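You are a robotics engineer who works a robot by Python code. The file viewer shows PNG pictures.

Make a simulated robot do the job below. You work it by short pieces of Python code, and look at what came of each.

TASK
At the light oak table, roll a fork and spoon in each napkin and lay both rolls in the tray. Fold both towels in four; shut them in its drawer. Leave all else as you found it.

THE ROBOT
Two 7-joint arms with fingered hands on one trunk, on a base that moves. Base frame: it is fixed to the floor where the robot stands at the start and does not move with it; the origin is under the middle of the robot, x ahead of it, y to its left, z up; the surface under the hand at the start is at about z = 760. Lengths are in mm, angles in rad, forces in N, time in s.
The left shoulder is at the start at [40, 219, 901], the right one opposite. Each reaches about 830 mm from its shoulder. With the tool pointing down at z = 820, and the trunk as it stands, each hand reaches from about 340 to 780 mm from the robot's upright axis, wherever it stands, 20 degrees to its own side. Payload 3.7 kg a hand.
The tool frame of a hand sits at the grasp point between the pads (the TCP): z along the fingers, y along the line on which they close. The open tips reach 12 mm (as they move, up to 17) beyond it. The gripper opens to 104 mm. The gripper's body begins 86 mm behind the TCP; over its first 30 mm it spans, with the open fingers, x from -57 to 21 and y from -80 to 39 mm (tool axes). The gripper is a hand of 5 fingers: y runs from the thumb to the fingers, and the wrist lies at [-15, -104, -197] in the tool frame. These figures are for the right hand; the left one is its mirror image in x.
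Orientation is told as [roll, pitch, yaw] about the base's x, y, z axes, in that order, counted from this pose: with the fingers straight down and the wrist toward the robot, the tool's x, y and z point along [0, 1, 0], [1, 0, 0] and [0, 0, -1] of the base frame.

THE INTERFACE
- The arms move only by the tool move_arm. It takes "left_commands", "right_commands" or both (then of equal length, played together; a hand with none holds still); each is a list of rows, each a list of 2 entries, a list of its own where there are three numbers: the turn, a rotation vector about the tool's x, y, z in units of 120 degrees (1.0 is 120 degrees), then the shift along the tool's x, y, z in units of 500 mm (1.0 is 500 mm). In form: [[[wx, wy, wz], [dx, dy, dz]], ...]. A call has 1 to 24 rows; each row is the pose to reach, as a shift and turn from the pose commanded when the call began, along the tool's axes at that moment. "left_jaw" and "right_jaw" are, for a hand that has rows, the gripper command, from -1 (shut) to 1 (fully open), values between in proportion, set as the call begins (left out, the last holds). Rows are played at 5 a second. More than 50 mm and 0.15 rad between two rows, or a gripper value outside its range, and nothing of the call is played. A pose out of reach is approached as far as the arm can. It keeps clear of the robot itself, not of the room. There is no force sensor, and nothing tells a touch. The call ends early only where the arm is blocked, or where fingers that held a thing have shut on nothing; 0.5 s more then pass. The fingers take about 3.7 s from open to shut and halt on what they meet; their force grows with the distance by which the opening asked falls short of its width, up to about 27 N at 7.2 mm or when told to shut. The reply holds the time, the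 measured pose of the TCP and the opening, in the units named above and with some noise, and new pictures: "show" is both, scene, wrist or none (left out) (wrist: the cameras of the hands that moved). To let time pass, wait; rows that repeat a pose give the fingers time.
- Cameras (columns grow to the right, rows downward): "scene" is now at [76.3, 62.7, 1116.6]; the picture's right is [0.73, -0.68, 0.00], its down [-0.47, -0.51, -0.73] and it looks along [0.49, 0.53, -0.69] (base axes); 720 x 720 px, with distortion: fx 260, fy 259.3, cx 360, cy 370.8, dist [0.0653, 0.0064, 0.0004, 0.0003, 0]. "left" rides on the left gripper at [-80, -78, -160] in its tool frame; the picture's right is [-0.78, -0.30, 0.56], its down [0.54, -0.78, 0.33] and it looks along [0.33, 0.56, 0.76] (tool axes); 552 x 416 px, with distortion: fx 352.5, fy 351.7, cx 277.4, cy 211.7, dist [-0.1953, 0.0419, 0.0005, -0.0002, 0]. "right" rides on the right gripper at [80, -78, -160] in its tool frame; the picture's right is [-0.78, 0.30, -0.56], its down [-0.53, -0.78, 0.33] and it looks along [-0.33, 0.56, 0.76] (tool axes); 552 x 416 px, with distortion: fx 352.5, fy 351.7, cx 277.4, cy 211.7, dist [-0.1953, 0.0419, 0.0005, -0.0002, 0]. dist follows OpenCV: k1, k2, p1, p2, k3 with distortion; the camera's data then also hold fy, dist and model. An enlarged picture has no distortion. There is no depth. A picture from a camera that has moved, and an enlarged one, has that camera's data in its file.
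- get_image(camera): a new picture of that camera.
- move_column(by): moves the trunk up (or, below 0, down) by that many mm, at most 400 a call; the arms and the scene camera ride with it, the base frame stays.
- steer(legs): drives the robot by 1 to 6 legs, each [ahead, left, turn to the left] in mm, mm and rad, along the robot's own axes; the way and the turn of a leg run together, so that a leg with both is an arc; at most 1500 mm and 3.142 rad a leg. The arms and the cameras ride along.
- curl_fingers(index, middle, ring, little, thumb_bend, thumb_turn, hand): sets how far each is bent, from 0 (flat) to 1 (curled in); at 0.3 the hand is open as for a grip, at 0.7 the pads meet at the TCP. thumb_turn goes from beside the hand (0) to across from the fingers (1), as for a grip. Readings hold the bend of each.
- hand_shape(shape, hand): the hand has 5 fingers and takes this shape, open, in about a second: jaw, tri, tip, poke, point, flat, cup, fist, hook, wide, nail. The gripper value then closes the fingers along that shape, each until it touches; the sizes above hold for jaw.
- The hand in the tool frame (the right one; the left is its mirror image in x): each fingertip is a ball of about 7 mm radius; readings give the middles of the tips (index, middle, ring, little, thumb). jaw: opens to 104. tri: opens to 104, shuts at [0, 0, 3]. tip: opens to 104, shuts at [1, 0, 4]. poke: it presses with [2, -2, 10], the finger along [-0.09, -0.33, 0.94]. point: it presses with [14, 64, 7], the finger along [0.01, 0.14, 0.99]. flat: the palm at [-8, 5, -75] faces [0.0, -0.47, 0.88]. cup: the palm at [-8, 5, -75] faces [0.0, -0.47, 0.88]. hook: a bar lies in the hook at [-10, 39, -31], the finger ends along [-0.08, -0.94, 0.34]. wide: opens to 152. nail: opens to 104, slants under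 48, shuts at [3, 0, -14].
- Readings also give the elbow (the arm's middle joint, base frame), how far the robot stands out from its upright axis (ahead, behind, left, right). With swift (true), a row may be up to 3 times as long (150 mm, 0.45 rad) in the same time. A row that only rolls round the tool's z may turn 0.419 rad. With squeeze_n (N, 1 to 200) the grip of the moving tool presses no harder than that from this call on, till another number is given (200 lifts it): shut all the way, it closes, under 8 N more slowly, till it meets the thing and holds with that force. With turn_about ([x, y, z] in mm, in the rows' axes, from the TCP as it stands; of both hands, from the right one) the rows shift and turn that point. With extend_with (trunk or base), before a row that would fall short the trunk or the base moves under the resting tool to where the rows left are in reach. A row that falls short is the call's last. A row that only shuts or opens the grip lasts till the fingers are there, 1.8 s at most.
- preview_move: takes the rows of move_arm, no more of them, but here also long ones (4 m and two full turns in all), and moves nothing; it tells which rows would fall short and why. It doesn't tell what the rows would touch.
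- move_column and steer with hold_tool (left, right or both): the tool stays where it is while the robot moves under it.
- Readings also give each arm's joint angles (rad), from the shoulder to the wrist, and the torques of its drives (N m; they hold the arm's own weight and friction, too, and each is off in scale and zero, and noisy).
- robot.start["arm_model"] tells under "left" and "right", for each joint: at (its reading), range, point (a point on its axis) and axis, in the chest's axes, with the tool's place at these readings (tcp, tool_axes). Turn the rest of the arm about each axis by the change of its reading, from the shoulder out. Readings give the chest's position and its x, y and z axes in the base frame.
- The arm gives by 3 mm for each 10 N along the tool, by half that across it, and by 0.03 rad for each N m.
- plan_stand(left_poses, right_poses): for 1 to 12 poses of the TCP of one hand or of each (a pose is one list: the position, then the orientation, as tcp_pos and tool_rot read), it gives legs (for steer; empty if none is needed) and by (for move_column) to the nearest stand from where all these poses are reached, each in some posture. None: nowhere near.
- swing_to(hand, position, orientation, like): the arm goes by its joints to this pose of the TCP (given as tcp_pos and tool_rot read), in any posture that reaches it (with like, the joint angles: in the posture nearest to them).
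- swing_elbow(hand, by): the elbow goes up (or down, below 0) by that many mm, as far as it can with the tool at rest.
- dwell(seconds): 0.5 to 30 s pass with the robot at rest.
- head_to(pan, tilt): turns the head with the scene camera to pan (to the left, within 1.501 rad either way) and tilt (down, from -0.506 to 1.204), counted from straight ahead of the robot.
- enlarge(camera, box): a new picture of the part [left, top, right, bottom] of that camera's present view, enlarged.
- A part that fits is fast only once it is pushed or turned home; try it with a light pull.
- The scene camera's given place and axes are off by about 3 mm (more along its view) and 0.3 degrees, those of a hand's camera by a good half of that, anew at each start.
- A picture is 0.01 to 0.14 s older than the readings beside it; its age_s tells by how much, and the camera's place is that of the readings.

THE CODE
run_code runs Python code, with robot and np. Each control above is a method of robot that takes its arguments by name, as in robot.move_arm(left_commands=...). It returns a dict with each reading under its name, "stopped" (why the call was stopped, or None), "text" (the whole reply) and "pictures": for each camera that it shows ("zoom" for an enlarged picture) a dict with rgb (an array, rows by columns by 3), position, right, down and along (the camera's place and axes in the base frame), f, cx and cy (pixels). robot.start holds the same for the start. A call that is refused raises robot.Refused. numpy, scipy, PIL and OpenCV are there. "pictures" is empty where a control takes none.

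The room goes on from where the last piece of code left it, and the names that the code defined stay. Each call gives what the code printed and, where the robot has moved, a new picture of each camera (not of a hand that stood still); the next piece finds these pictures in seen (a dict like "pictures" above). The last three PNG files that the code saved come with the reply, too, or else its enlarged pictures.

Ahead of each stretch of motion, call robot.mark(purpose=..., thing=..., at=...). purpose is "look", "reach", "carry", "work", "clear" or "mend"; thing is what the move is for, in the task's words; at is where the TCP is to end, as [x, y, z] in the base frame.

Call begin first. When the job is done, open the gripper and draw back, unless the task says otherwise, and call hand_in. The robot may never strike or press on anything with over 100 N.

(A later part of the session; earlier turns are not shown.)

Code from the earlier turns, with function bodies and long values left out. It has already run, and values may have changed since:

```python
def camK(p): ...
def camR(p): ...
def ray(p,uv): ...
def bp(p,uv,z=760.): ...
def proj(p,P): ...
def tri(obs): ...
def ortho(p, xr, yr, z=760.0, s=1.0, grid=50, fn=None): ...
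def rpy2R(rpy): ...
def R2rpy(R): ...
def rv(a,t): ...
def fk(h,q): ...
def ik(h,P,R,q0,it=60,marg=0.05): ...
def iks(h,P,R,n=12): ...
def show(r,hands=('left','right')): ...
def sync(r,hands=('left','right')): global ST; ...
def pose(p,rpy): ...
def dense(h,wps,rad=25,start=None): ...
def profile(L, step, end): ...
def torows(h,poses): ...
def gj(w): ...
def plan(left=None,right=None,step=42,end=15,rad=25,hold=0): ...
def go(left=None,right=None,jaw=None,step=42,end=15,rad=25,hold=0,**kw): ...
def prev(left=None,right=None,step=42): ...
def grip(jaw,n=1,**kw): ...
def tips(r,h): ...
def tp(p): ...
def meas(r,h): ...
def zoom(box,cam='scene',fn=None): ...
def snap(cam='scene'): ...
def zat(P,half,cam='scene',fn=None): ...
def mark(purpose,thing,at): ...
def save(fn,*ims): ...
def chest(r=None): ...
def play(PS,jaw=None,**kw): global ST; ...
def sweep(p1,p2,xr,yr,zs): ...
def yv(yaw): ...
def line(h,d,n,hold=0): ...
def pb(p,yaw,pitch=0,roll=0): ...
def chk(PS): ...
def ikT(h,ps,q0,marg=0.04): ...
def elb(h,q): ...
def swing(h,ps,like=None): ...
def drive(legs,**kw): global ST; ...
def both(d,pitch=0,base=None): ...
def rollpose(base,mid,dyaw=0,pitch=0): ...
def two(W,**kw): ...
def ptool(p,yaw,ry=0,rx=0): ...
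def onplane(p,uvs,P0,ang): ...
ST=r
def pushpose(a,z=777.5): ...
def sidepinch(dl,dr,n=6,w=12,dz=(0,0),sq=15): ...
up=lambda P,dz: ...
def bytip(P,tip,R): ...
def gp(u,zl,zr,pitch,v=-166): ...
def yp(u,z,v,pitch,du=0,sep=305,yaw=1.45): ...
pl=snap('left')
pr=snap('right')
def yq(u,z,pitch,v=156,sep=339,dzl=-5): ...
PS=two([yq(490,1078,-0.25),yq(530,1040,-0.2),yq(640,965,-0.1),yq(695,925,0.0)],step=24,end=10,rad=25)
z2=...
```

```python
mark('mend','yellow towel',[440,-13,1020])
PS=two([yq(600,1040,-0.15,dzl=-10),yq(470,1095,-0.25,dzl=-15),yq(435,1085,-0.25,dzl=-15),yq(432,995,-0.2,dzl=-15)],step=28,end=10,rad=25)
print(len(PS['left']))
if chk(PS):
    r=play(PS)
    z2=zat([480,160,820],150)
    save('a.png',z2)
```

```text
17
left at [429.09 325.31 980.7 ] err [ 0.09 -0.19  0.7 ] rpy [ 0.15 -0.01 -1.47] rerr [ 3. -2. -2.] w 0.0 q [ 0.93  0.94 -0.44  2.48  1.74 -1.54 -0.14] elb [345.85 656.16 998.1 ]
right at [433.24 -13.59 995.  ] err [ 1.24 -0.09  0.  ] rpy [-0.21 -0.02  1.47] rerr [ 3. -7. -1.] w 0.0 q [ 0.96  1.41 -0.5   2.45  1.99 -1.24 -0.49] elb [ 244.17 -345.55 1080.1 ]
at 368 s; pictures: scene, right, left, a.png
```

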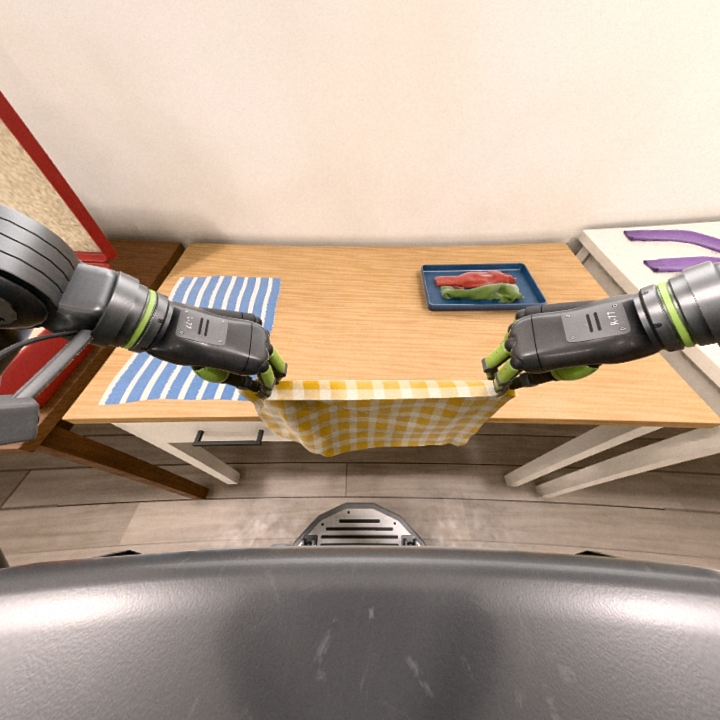

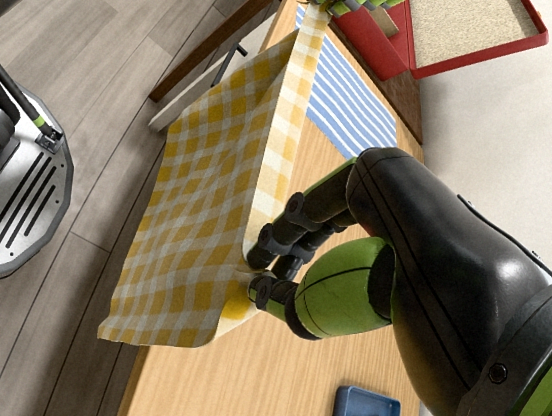

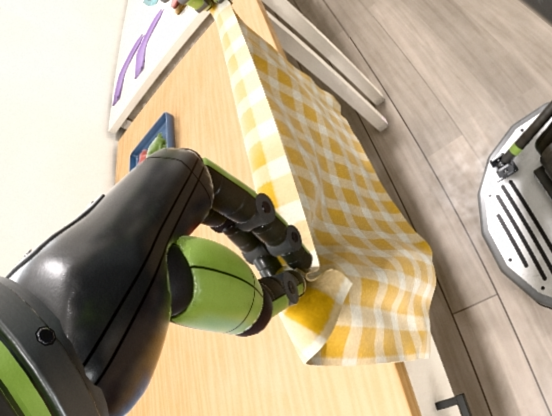

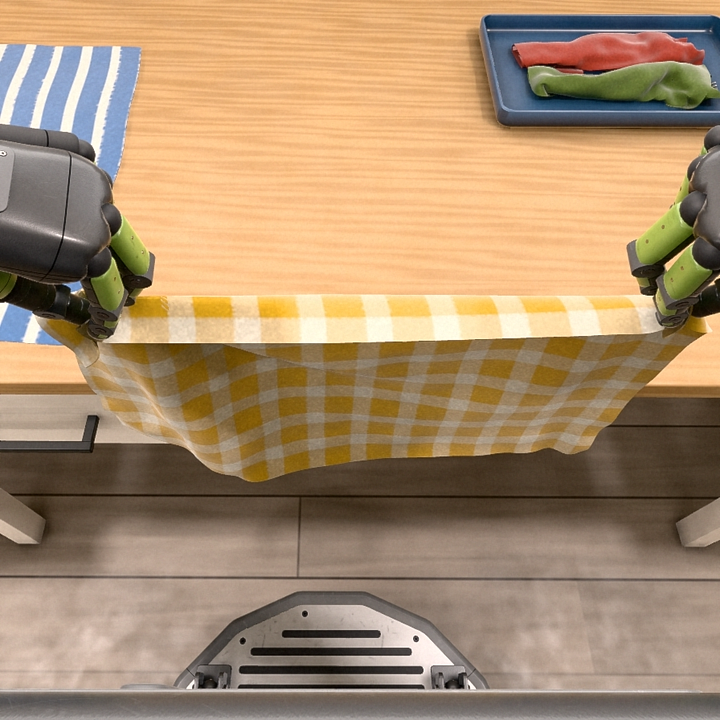

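```python
mark('work','yellow towel',[722,-13,908])
PS=two([yq(520,960,-0.15,dzl=-10),yq(630,915,-0.08,dzl=-7),yq(722,908,-0.03)],step=26,end=8,rad=25)
print(len(PS['left']))
if chk(PS):
    r=play(PS)
    z2=zat([600,160,800],110)
    save('a.png',z2,ortho(z2,(470,750),(-100,440),z=767,s=1.8))
```

```text
14
left at [719.18 325.63 903.  ] err [0.18 0.13 0.  ] rpy [-0.02 -0.   -1.47] rerr [-2. -3.  0.] w 0.0 q [ 1.2   0.42 -0.74  1.08  1.49 -1.61 -0.96] elb [ 461.57  522.81 1007.2 ]
right at [723.64 -13.21 907.9 ] err [ 1.64  0.29 -0.1 ] rpy [-0.03 -0.    1.47] rerr [ 2.  2. -1.] w 0.0 q [ 1.24  0.57 -0.83  1.09  1.61 -1.57 -1.06] elb [ 447.57 -192.13 1022.  ]
at 371 s; pictures: scene, right, left, a.png
```

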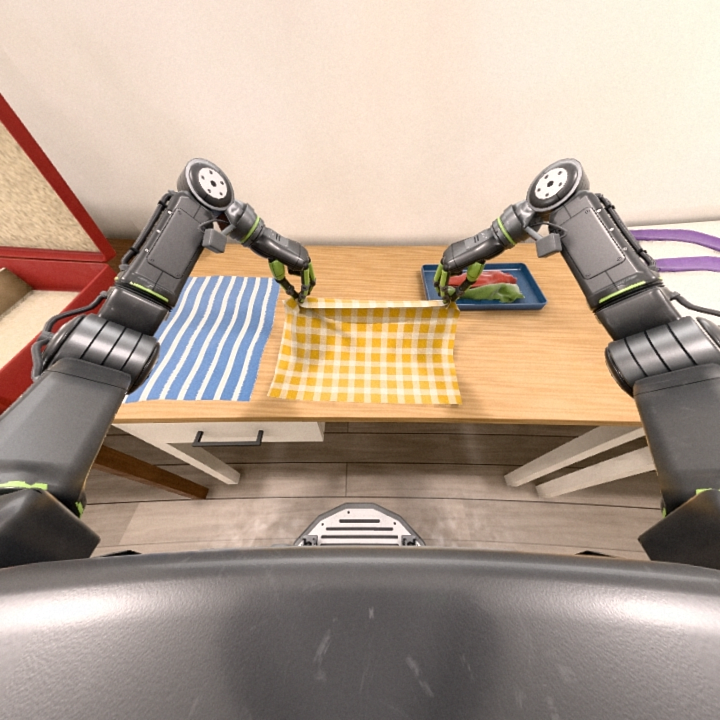

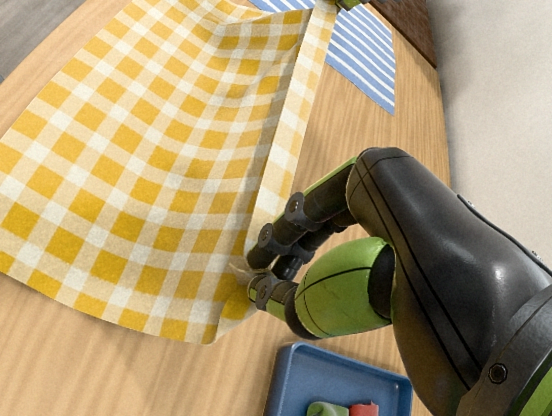

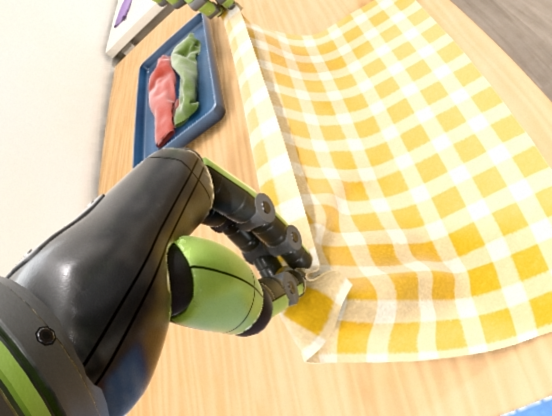

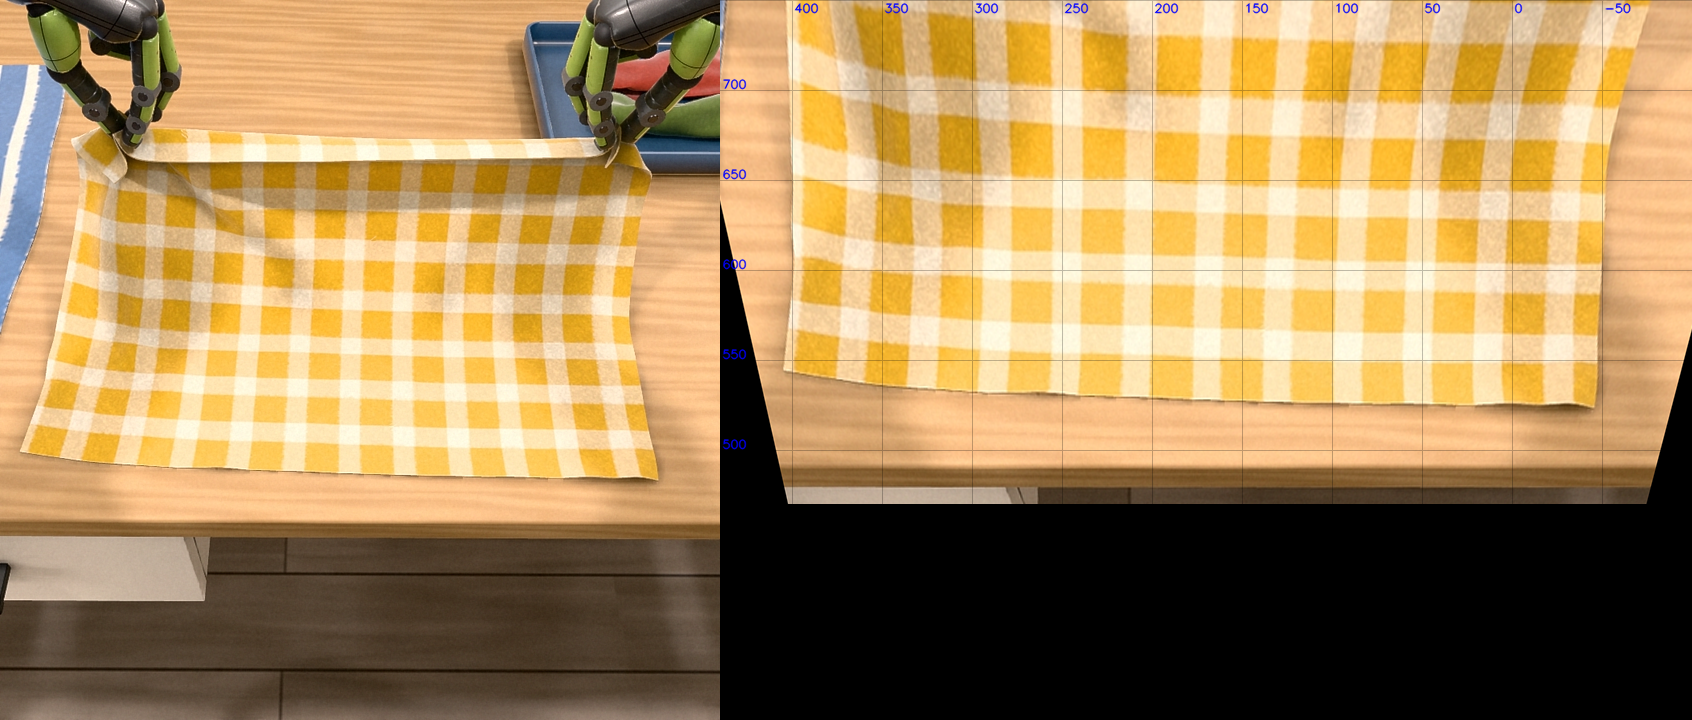

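```python
def yr(u,z,pitch,du=16):
    return {'left':pb([u+du,335,z-5],-1.5,pitch+0.1),'right':pb([u,-2,z],1.5,pitch)}
mark('work','yellow towel',[536,-2,782])
PS=two([yr(700,890,-0.05,6),yr(645,878,-0.1,12),yr(588,838,-0.15),yr(550,797,-0.15),yr(536,782,-0.13)],step=22,end=6,rad=25)
print(len(PS['left']))
if chk(PS):
    r=play(PS)
    z2=zat([600,170,770],110)
    save('a.png',z2,ortho(z2,(470,750),(-100,440),z=769,s=1.8))
```

```text
13
left at [551.98 335.25 777.6 ] err [-0.02  0.25  0.6 ] rpy [ 0.03 -0.   -1.5 ] rerr [-2.  4.  4.] w 0.0 q [ 0.6   0.77 -0.69  1.87  1.41 -1.33 -0.78] elb [326.26 617.51 915.  ]
right at [536.92  -1.64 781.9 ] err [ 0.92  0.36 -0.1 ] rpy [-0.13 -0.01  1.5 ] rerr [ 2. -3. -4.] w 0.0 q [ 0.62  1.04 -0.82  2.    1.51 -1.07 -0.84] elb [ 295.9  -300.23  969.  ]
at 375 s; pictures: scene, right, left, a.png
```

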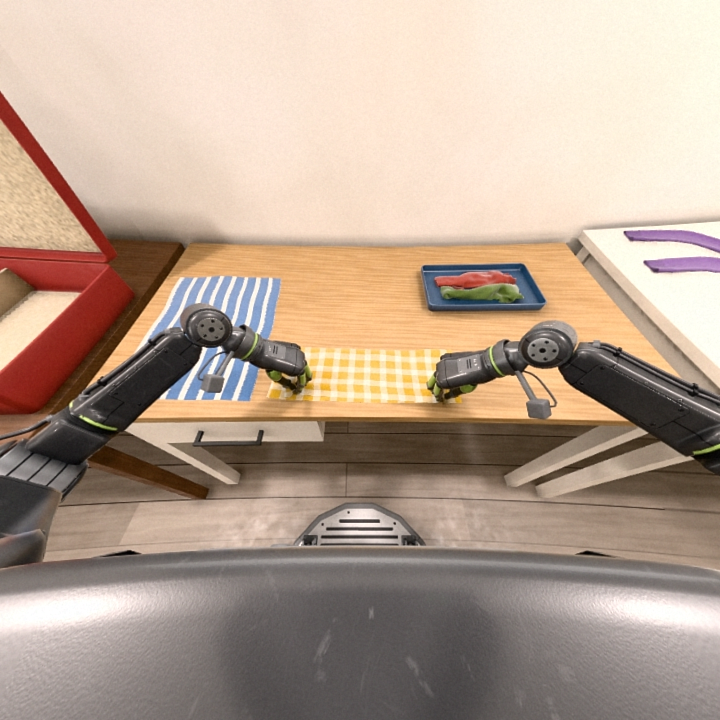

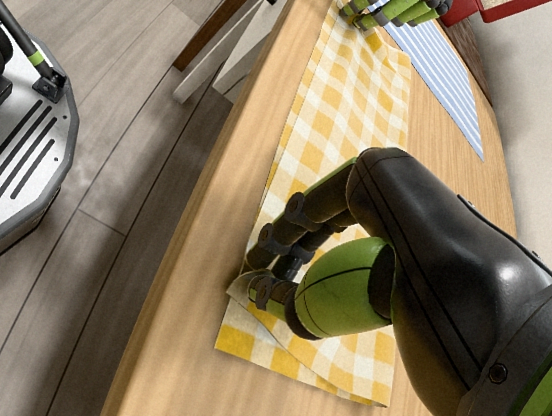

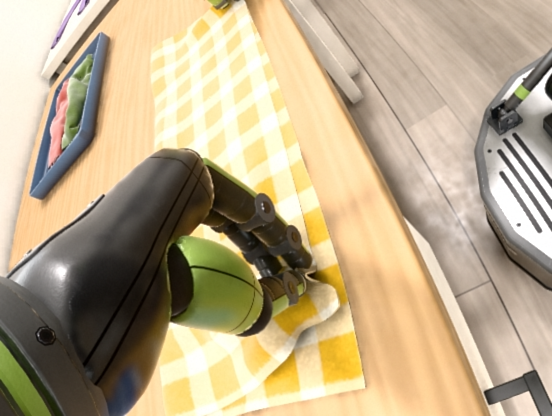

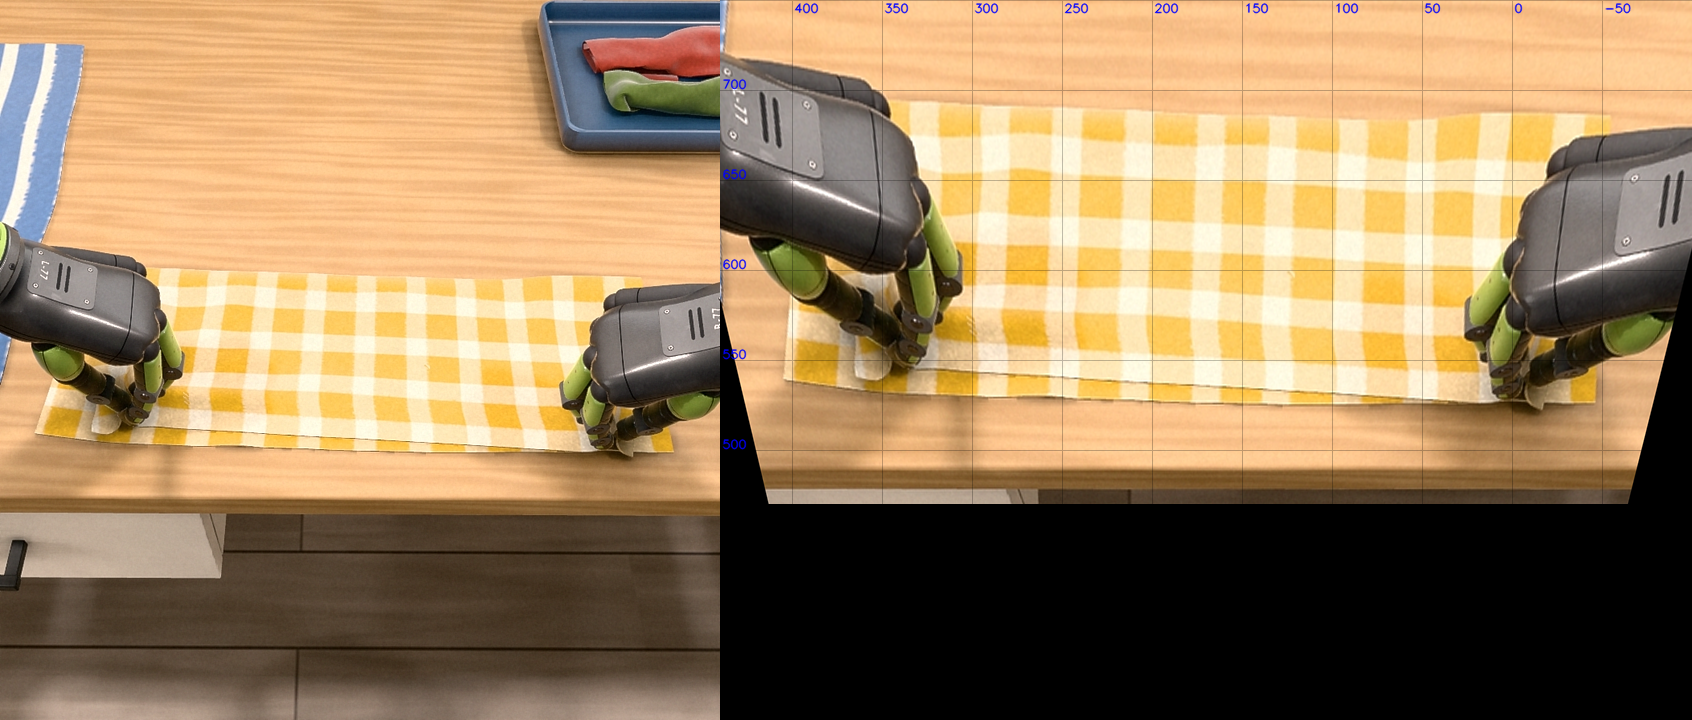

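```python
mark('work','yellow towel',[536,-2,779])
PS={'left':[ptool([545,335,775.5],-1.52,0,-0.03),ptool([540,335,774],-1.54,0,-0.07)],'right':[ptool([536,-2,780.5],1.52,-0.07,-0.03),ptool([536,-2,779.5],1.54,0,-0.07)]}
r=play(PS)
mark('clear','yellow towel',[536,-22,800])
PS={'left':[ptool([540,335+d,z],-1.54,0,-0.07) for d,z in ((3,774),(6,774),(9,774),(12,774),(15,774),(18,774),(21,774),(24,774),(27,774.5),(30,780),(32,795),(33,812))],
    'right':[ptool([536,-2-d,z],1.54,0,-0.07) for d,z in ((3,779.5),(6,779.5),(9,779.5),(12,779.5),(14,779.5),(16,779.5),(18,779.5),(19,779.5),(20,781),(21,787),(22,801),(22,817))]}
r=play(PS,jaw={'left':48,'right':42},squeeze_n=200)
z2=zat([600,170,770],110)
save('a.png',z2,ortho(z2,(470,750),(-100,440),z=769,s=1.8))
```

```text
left at [540.15 335.1  774.6 ] err [0.15 0.1  0.6 ] rpy [-0.   -0.07 -1.54] rerr [-1.  2. -0.] w 0.0 q [ 0.56  0.79 -0.66  1.86  1.5  -1.31 -0.87] elb [315.8  622.12 912.  ]
right at [536.56  -2.09 779.9 ] err [ 0.56 -0.09  0.4 ] rpy [ 0.   -0.07  1.54] rerr [ 0. -0. -1.] w 0.0 q [ 0.65  0.99 -0.82  1.87  1.69 -1.18 -0.96] elb [ 308.41 -290.98  962.1 ]
left at [539.63 368.   812.4 ] err [-0.37 -0.    0.4 ] rpy [-0.   -0.07 -1.54] rerr [-0.  3. -0.] w 48.2 q [ 0.59  0.88 -0.59  1.89  1.61 -1.38 -0.88] elb [310.8  641.81 933.8 ]
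right at [536.88 -24.15 817.1 ] err [ 0.88 -0.15  0.1 ] rpy [-0.   -0.07  1.54] rerr [-2. -2. -3.] w 41.7 q [ 0.69  1.06 -0.76  1.89  1.77 -1.24 -0.96] elb [ 302.57 -303.09  980.8 ]
at 379 s; pictures: scene, right, left, a.png
```

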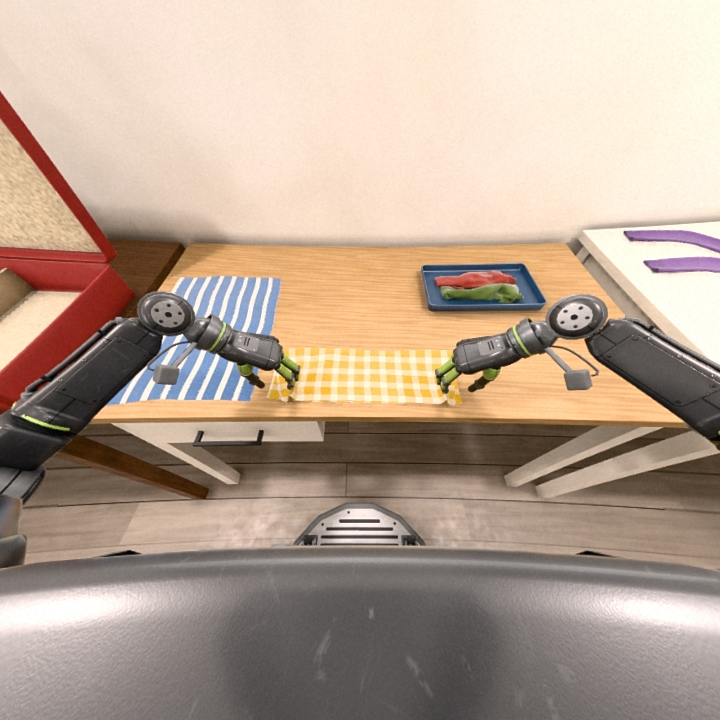

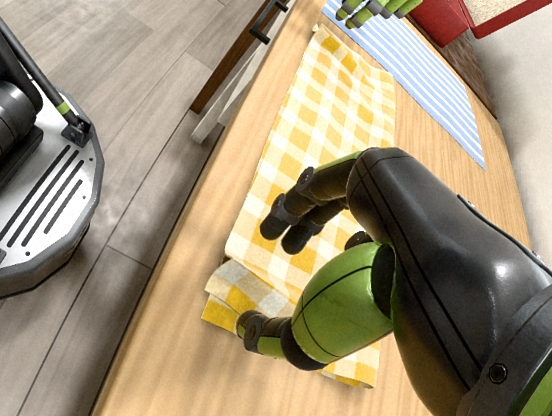

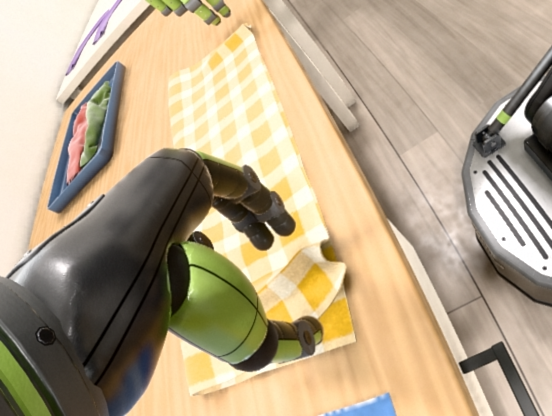

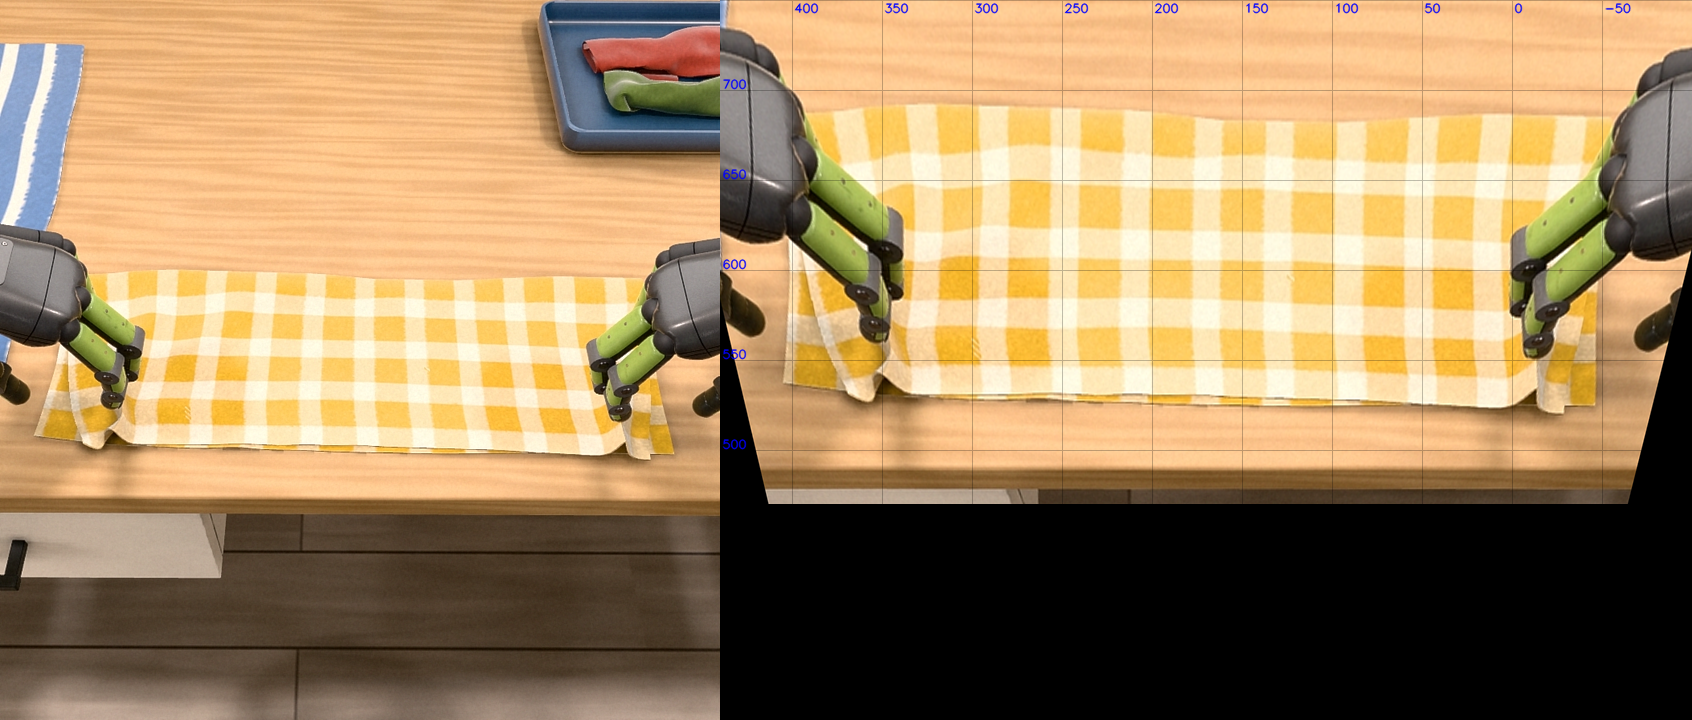

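```python
L2=ptool([660,169,771],-1.55,0,-0.03); R2=ptool([547,181,776.5],1.58,0,-0.03)
mark('reach','yellow towel',R2[0])
PS=plan(left=[ptool([640,280,815],-1.55,0,-0.04),up(L2,30),up(L2,3)],right=[ptool([540,60,820],1.56,0,-0.04),up(R2,30),up(R2,3)],step=36,end=6,rad=20)
PS['left']+= [L2];PS['right']+=[R2]
print(len(PS['left']))
if chk(PS):
    r=play(PS,jaw={'left':52,'right':52})
    print(tips(ST,'left')[[0,1,4]],tips(ST,'right')[[0,1,4]])
    z2=zat([600,170,790],70); save('a.png',z2)
```

```text
12
left at [660.06 169.15 771.5 ] err [0.06 0.15 0.5 ] rpy [-0.   -0.03 -1.55] rerr [-3.  2. -1.] w 51.5 q [ 0.94  0.22 -0.9   1.22  1.32 -1.3  -0.86] elb [441.24 458.82 925.9 ]
right at [547.45 181.28 776.7 ] err [0.45 0.28 0.2 ] rpy [ 0.   -0.03  1.58] rerr [2. 3. 1.] w 50.1 q [ 0.85  0.51 -1.05  1.79  1.33 -1.2  -0.55] elb [ 405.07 -171.2   919.  ]
[[652.4  136.18 768.6 ]
 [669.71 136.03 769.08]
 [660.18 203.24 767.47]] [[538.1  214.79 774.1 ]
 [555.21 214.16 774.22]
 [547.3  146.47 773.39]]
at 381 s; pictures: scene, right, left, a.png
```

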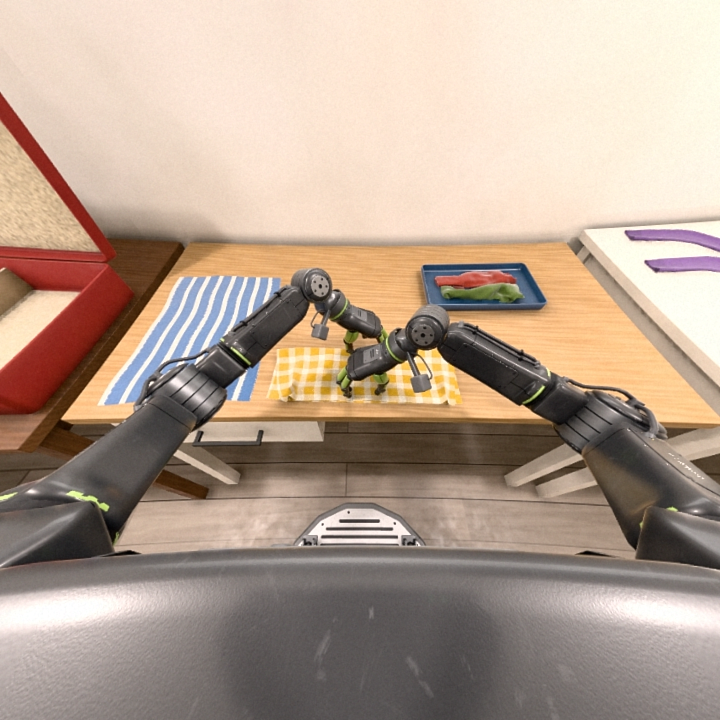

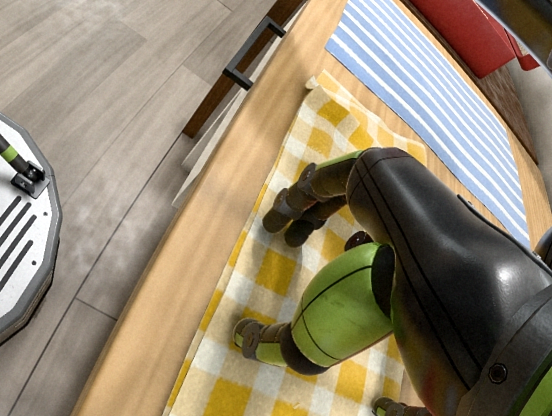

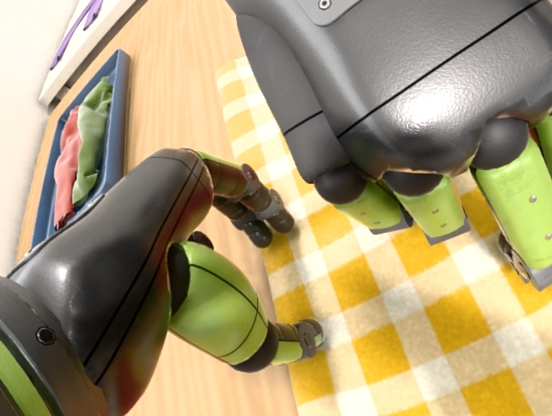

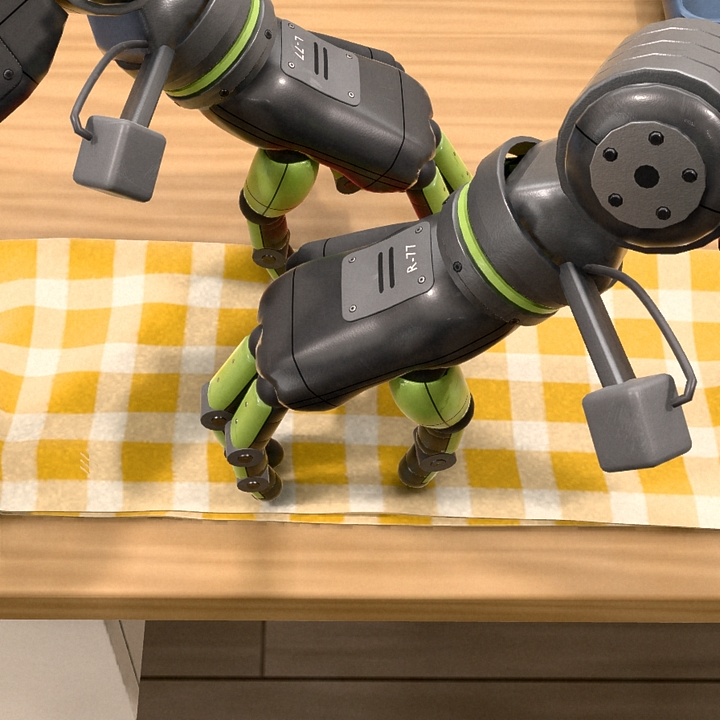

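```python
L2=ptool([660,169,768.3],-1.55,0,-0.012); R2=ptool([547,181,773.7],1.58,0,-0.018)
mark('work','yellow towel',R2[0])
r=play({'left':[L2],'right':[R2]})
eL=meas(r,'left')[0][2]-L2[0][2]; eR=meas(r,'right')[0][2]-R2[0][2]
r=sidepinch(0,0,n=7,w=14,dz=(min(0,eL-2.2),min(0,eR-2.2)))
print(tips(ST,'left')[[0,1,4]],tips(ST,'right')[[0,1,4]])
z2=zat([600,170,790],70); save('a.png',z2)
zr=zoom([180,180,380,380],'right');zl=zoom([190,180,390,380],'left');save('b.png',zl,zr)
```

```text
left at [659.71 168.79 769.5 ] err [-0.29 -0.21  1.2 ] rpy [-0.   -0.01 -1.55] rerr [-2.  2. -1.] w 51.5 q [ 0.95  0.21 -0.91  1.22  1.31 -1.31 -0.85] elb [443.14 456.53 928.2 ]
right at [547.86 181.32 775.7 ] err [0.86 0.32 2.  ] rpy [-0.01 -0.02  1.58] rerr [ 0. -5.  2.] w 51.5 q [ 0.86  0.5  -1.06  1.79  1.31 -1.21 -0.55] elb [ 407.29 -170.5   920.  ]
left at [659.58 167.9  769.5 ] err [-0.42 -1.1   2.2 ] rpy [-0.   -0.02 -1.55] rerr [-6.  4. -2.] w 8.7 q [ 0.95  0.21 -0.91  1.21  1.31 -1.3  -0.85] elb [443.07 456.74 927.  ]
right at [548.47 181.34 775.5 ] err [1.47 0.34 2.  ] rpy [-0.   -0.02  1.58] rerr [ 3. -3.  1.] w 10.1 q [ 0.85  0.5  -1.06  1.79  1.32 -1.21 -0.55] elb [ 406.18 -170.55  919.  ]
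[[652.4  161.01 766.25]
 [669.12 159.93 766.51]
 [659.02 181.65 767.15]] [[539.19 190.   772.96]
 [556.67 192.49 772.56]
 [549.3  168.89 773.54]]
at 385 s; pictures: scene, right, left, a.png, b.png
```

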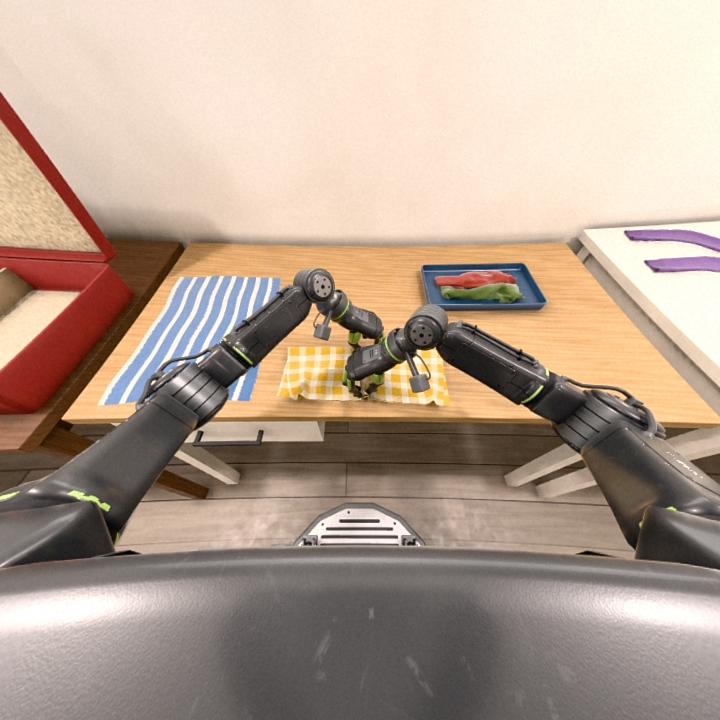

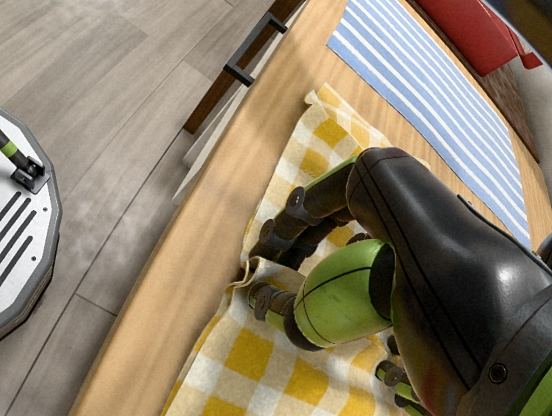

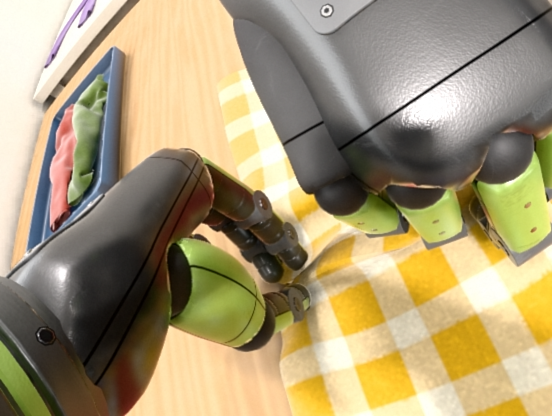

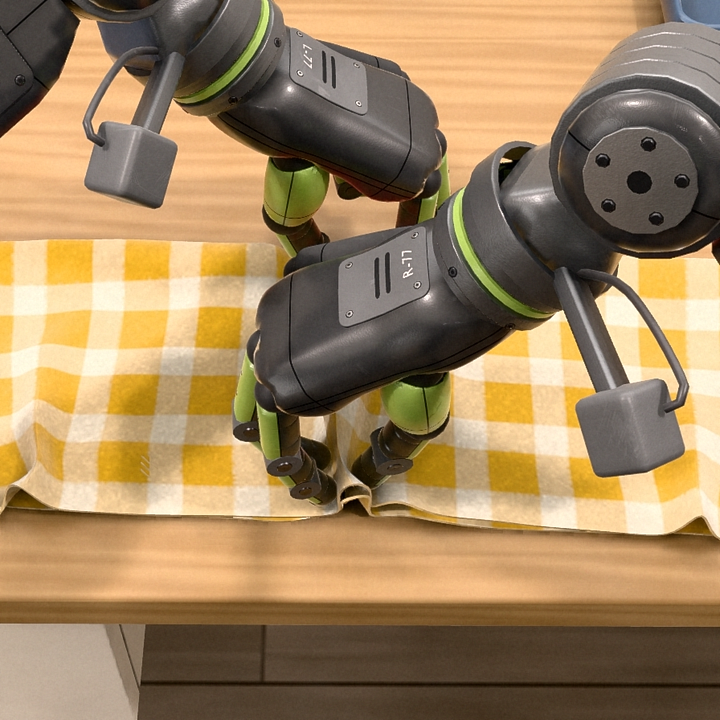

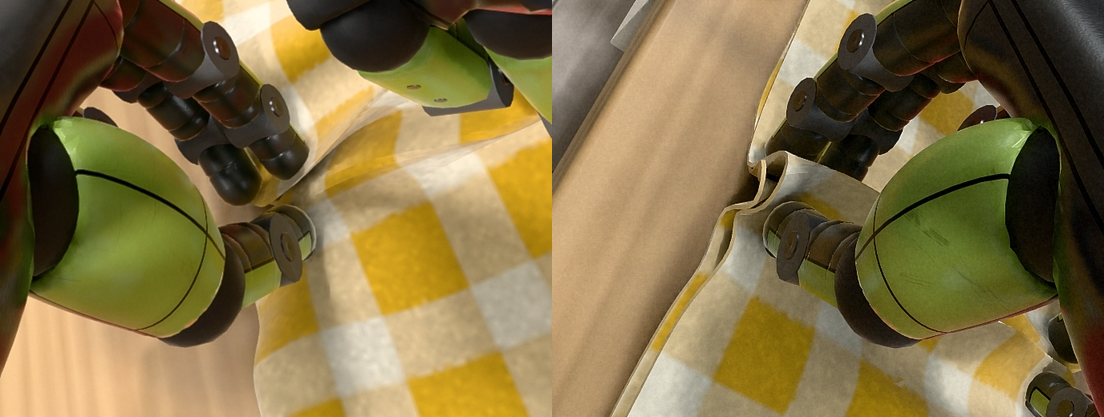

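```python
zl=zoom([255,235,345,325],'left'); zr=zoom([340,320,450,416],'right')
save('a.png',zl,zr)
pl=snap('left');print(bp(pl,[(218,85),(255,190),(280,340),(285,410)],762))
```

```text
[[669.03 -40.02 762.  ]
 [664.73  95.47 762.  ]
 [678.18 196.18 762.  ]
 [687.38 232.13 762.  ]]
at 385 s; pictures: a.png
```

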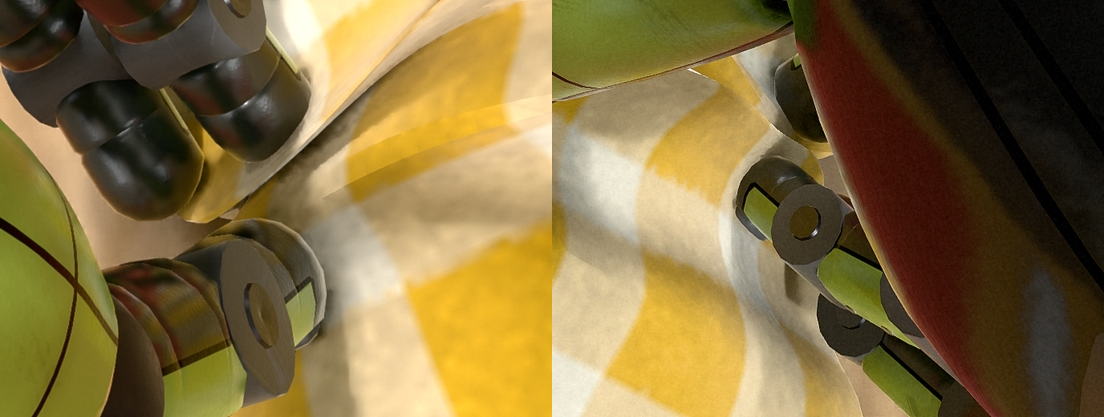

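```python
L3=ptool([645,170,768],-1.55,-0.07,-0.015)
mark('mend','yellow towel',L3[0])
PS={'left':[ptool([660,169,777],-1.55,0,-0.012),ptool([658,169,785],-1.55,-0.02,-0.012),ptool([654,170,788],-1.55,-0.04,-0.012),ptool([650,170,788],-1.55,-0.06,-0.012),up(L3,18),up(L3,12),up(L3,6),up(L3,2),L3]}
if chk(PS):
    r=play(PS,jaw={'left':50},squeeze_n=200)
    print(tips(ST,'left')[[0,1,4]])
    zl=zoom([190,160,430,400],'left');save('b.png',zl)
```

```text
left at [645.05 170.15 769.9 ] err [0.05 0.15 1.9 ] rpy [-0.07 -0.01 -1.55] rerr [ 1.  0. -1.] w 49.6 q [ 0.94  0.21 -0.9   1.22  1.33 -1.35 -0.82] elb [441.3 457.8 924.9]
[[636.68 138.03 767.17]
 [653.5  138.56 765.59]
 [643.15 202.87 766.22]]
at 387 s; pictures: scene, left, b.png
```

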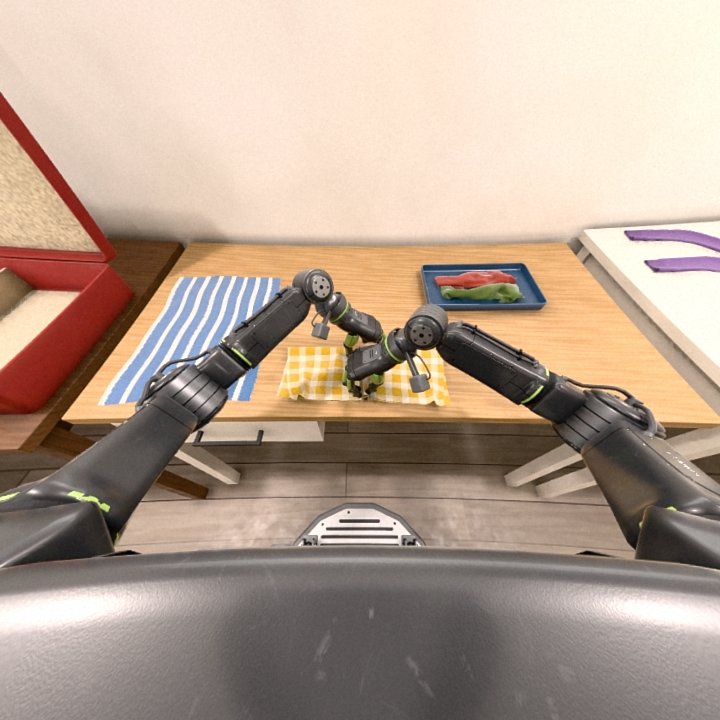

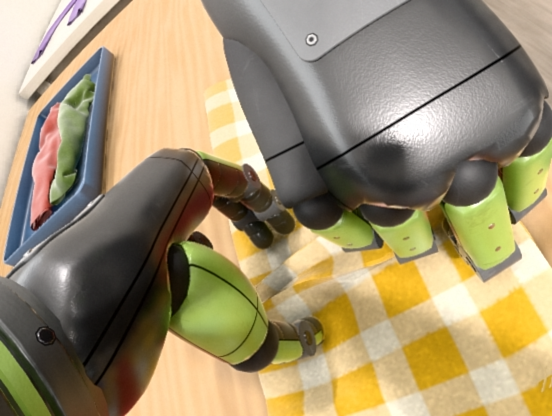

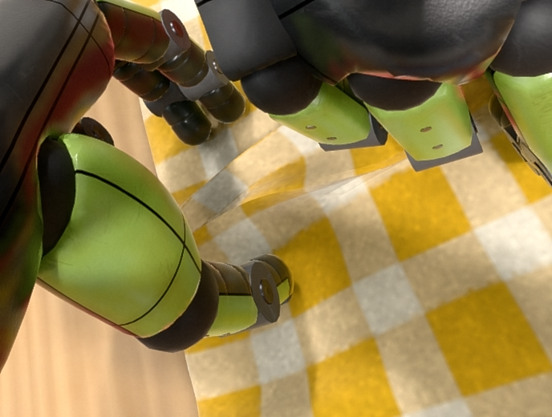

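```python
mark('work','yellow towel',L3[0])
r=sidepinch(0,None,n=7,w=14,dz=(0,0))
zl=zoom([190,180,390,380],'left');zr=zoom([340,320,450,416],'right');save('b.png',zl,zr)
```

```text
left at [644.62 169.91 769.1 ] err [-0.38 -0.09  1.1 ] rpy [-0.07 -0.02 -1.55] rerr [-1. -0. -1.] w 7.8 q [ 0.94  0.21 -0.9   1.22  1.33 -1.35 -0.82] elb [441.3 457.8 924.9]
at 390 s; pictures: scene, left, b.png
```

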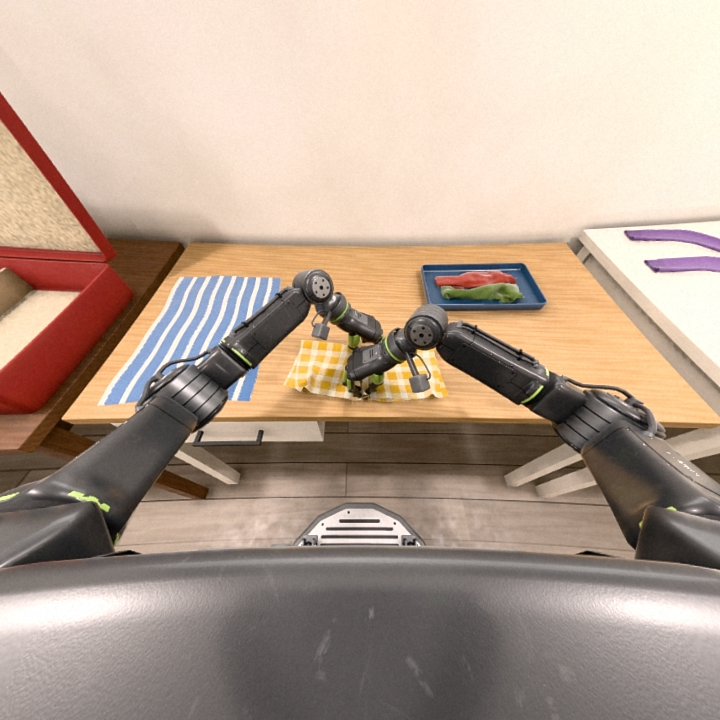

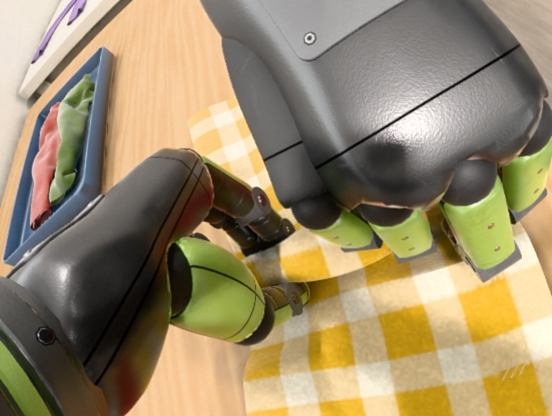

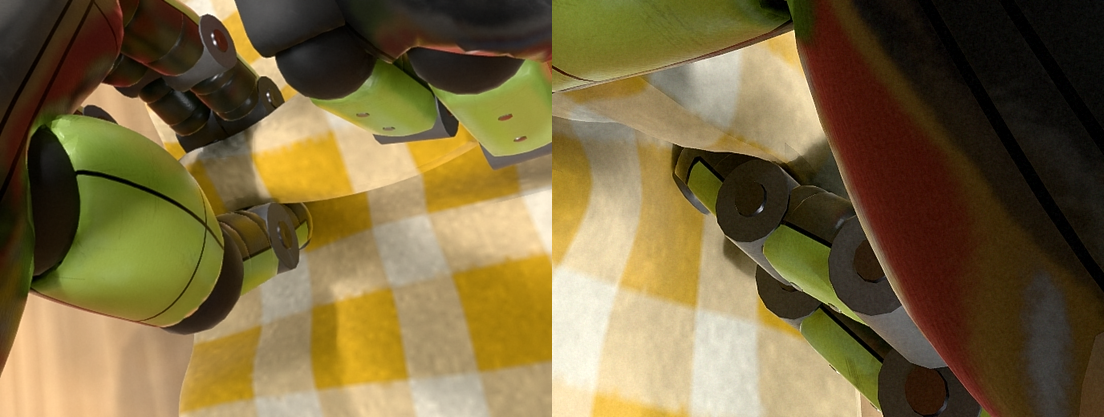

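```python
r=grip({'left':0,'right':0},squeeze_n=16)
def ya(v,z,roll=0,dzl=-18,du=0):
    return {'left':pb([645+du,v-11,z+dzl],-1.55,0.07,roll),'right':pb([548+du,v,z],1.58,0,roll)}
mark('work','yellow towel',[548,140,1005])
PS=two([ya(181,820,0,-10),ya(170,930),ya(135,1008)],step=30,end=8,rad=25)
print(len(PS['left']))
if chk(PS):
    r=play(PS)
    z2=zat([600,140,880],110); save('a.png',z2)
```

```text
left at [644.31 169.85 768.6 ] err [-0.69 -0.15  0.6 ] rpy [-0.07 -0.02 -1.55] rerr [-1. -0. -1.] w 6.4 q [ 0.94  0.21 -0.9   1.23  1.33 -1.35 -0.82] elb [440.14 458.16 923.9 ]
right at [548.15 181.18 775.3 ] err [1.15 0.18 1.8 ] rpy [-0.   -0.02  1.58] rerr [ 3. -2.  1.] w 6.4 q [ 0.85  0.5  -1.06  1.79  1.32 -1.21 -0.55] elb [ 406.2  -170.35  919.  ]
11
left at [645.04 123.5  990.4 ] err [ 0.04 -0.5   0.4 ] rpy [-0.07  0.   -1.55] rerr [1. 2. 3.] w 5.3 q [ 1.34  0.06 -0.8   1.2   1.43 -1.64 -0.51] elb [ 493.21  411.2  1039.9 ]
right at [ 548.45  134.58 1008.1 ] err [ 0.45 -0.42  0.1 ] rpy [ 0.   -0.    1.58] rerr [2. 0. 1.] w 5.3 q [ 1.28  0.53 -0.81  1.85  1.69 -1.61 -0.3 ] elb [ 457.3  -179.67 1031.1 ]
at 394 s; pictures: scene, right, left, a.png
```

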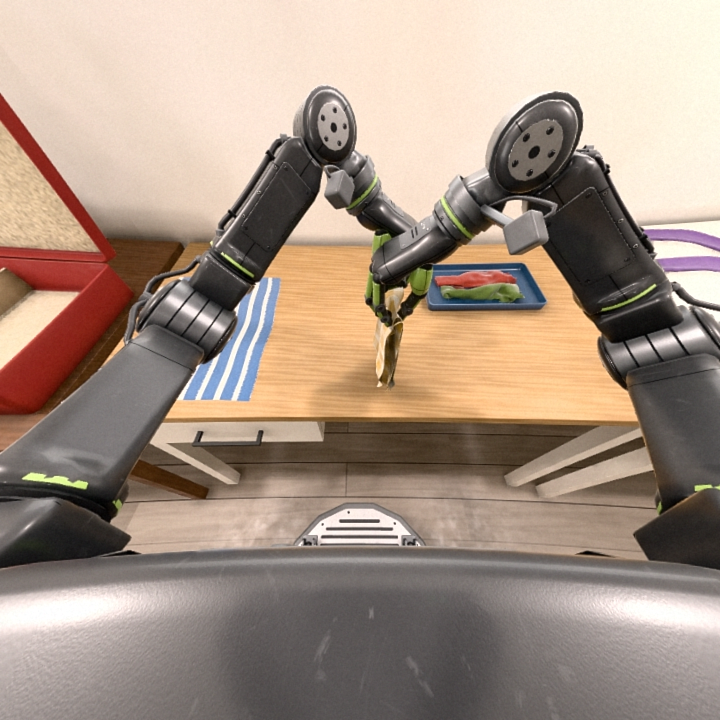

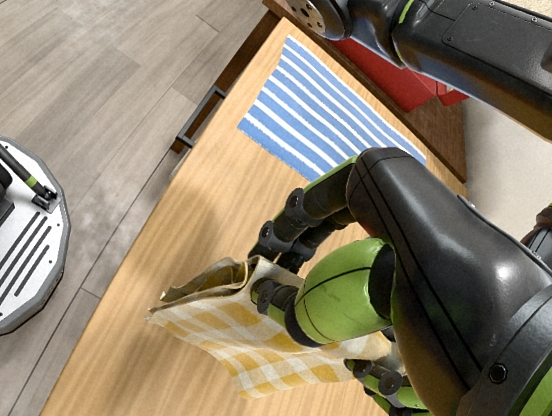

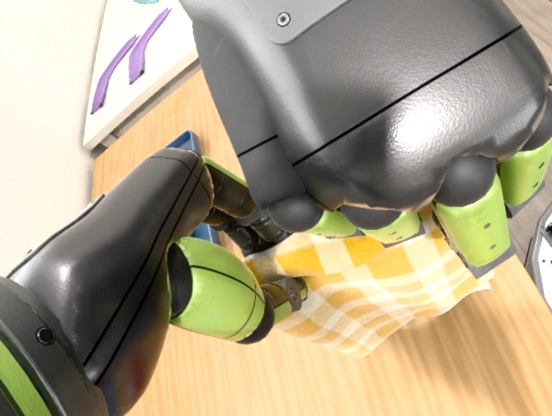

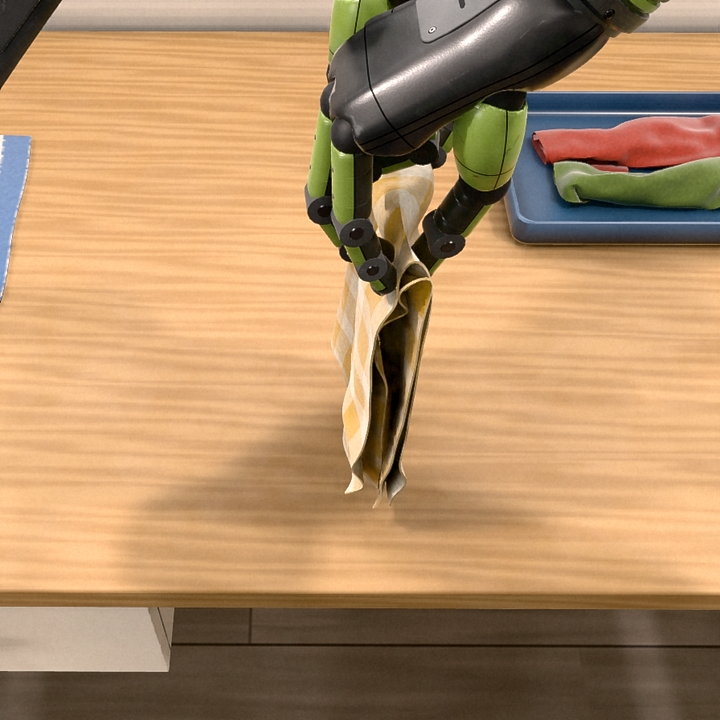

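```python
def ya(v,z,roll=0,dzl=-18,dvl=-11):
    return {'left':pb([645,v+dvl,z+dzl],-1.55,0.07,roll),'right':pb([548,v,z],1.58,0,roll)}
mark('work','yellow towel',[548,378,790])
PS=two([ya(150,975,-0.05),ya(205,948,-0.12,-18,-12),ya(300,862,-0.25,-14,-18),ya(362,804,-0.33,-9,-22),ya(378,790,-0.35,-7,-24)],step=26,end=8,rad=25)
print(len(PS['left']))
if chk(PS):
    r=play(PS)
    z2=zat([600,290,780],75); save('a.png',z2,ortho(z2,(490,730),(130,450),z=772,s=2.5,grid=20))
```

```text
15
left at [644.35 354.35 783.6 ] err [-0.65  0.35  0.6 ] rpy [-0.08 -0.35 -1.55] rerr [ 2.  2. -0.] w 5.3 q [ 0.75  0.55 -0.52  1.19  1.72 -1.52 -1.29] elb [379.97 561.47 910.  ]
right at [548.7  378.64 789.8 ] err [ 0.7   0.64 -0.2 ] rpy [0.   0.35 1.58] rerr [-1.  2.  4.] w 4.8 q [ 1.3  -0.25 -1.51  1.08  1.36 -1.27 -0.26] elb [ 475.01   66.37 1021.8 ]
at 398 s; pictures: scene, right, left, a.png
```

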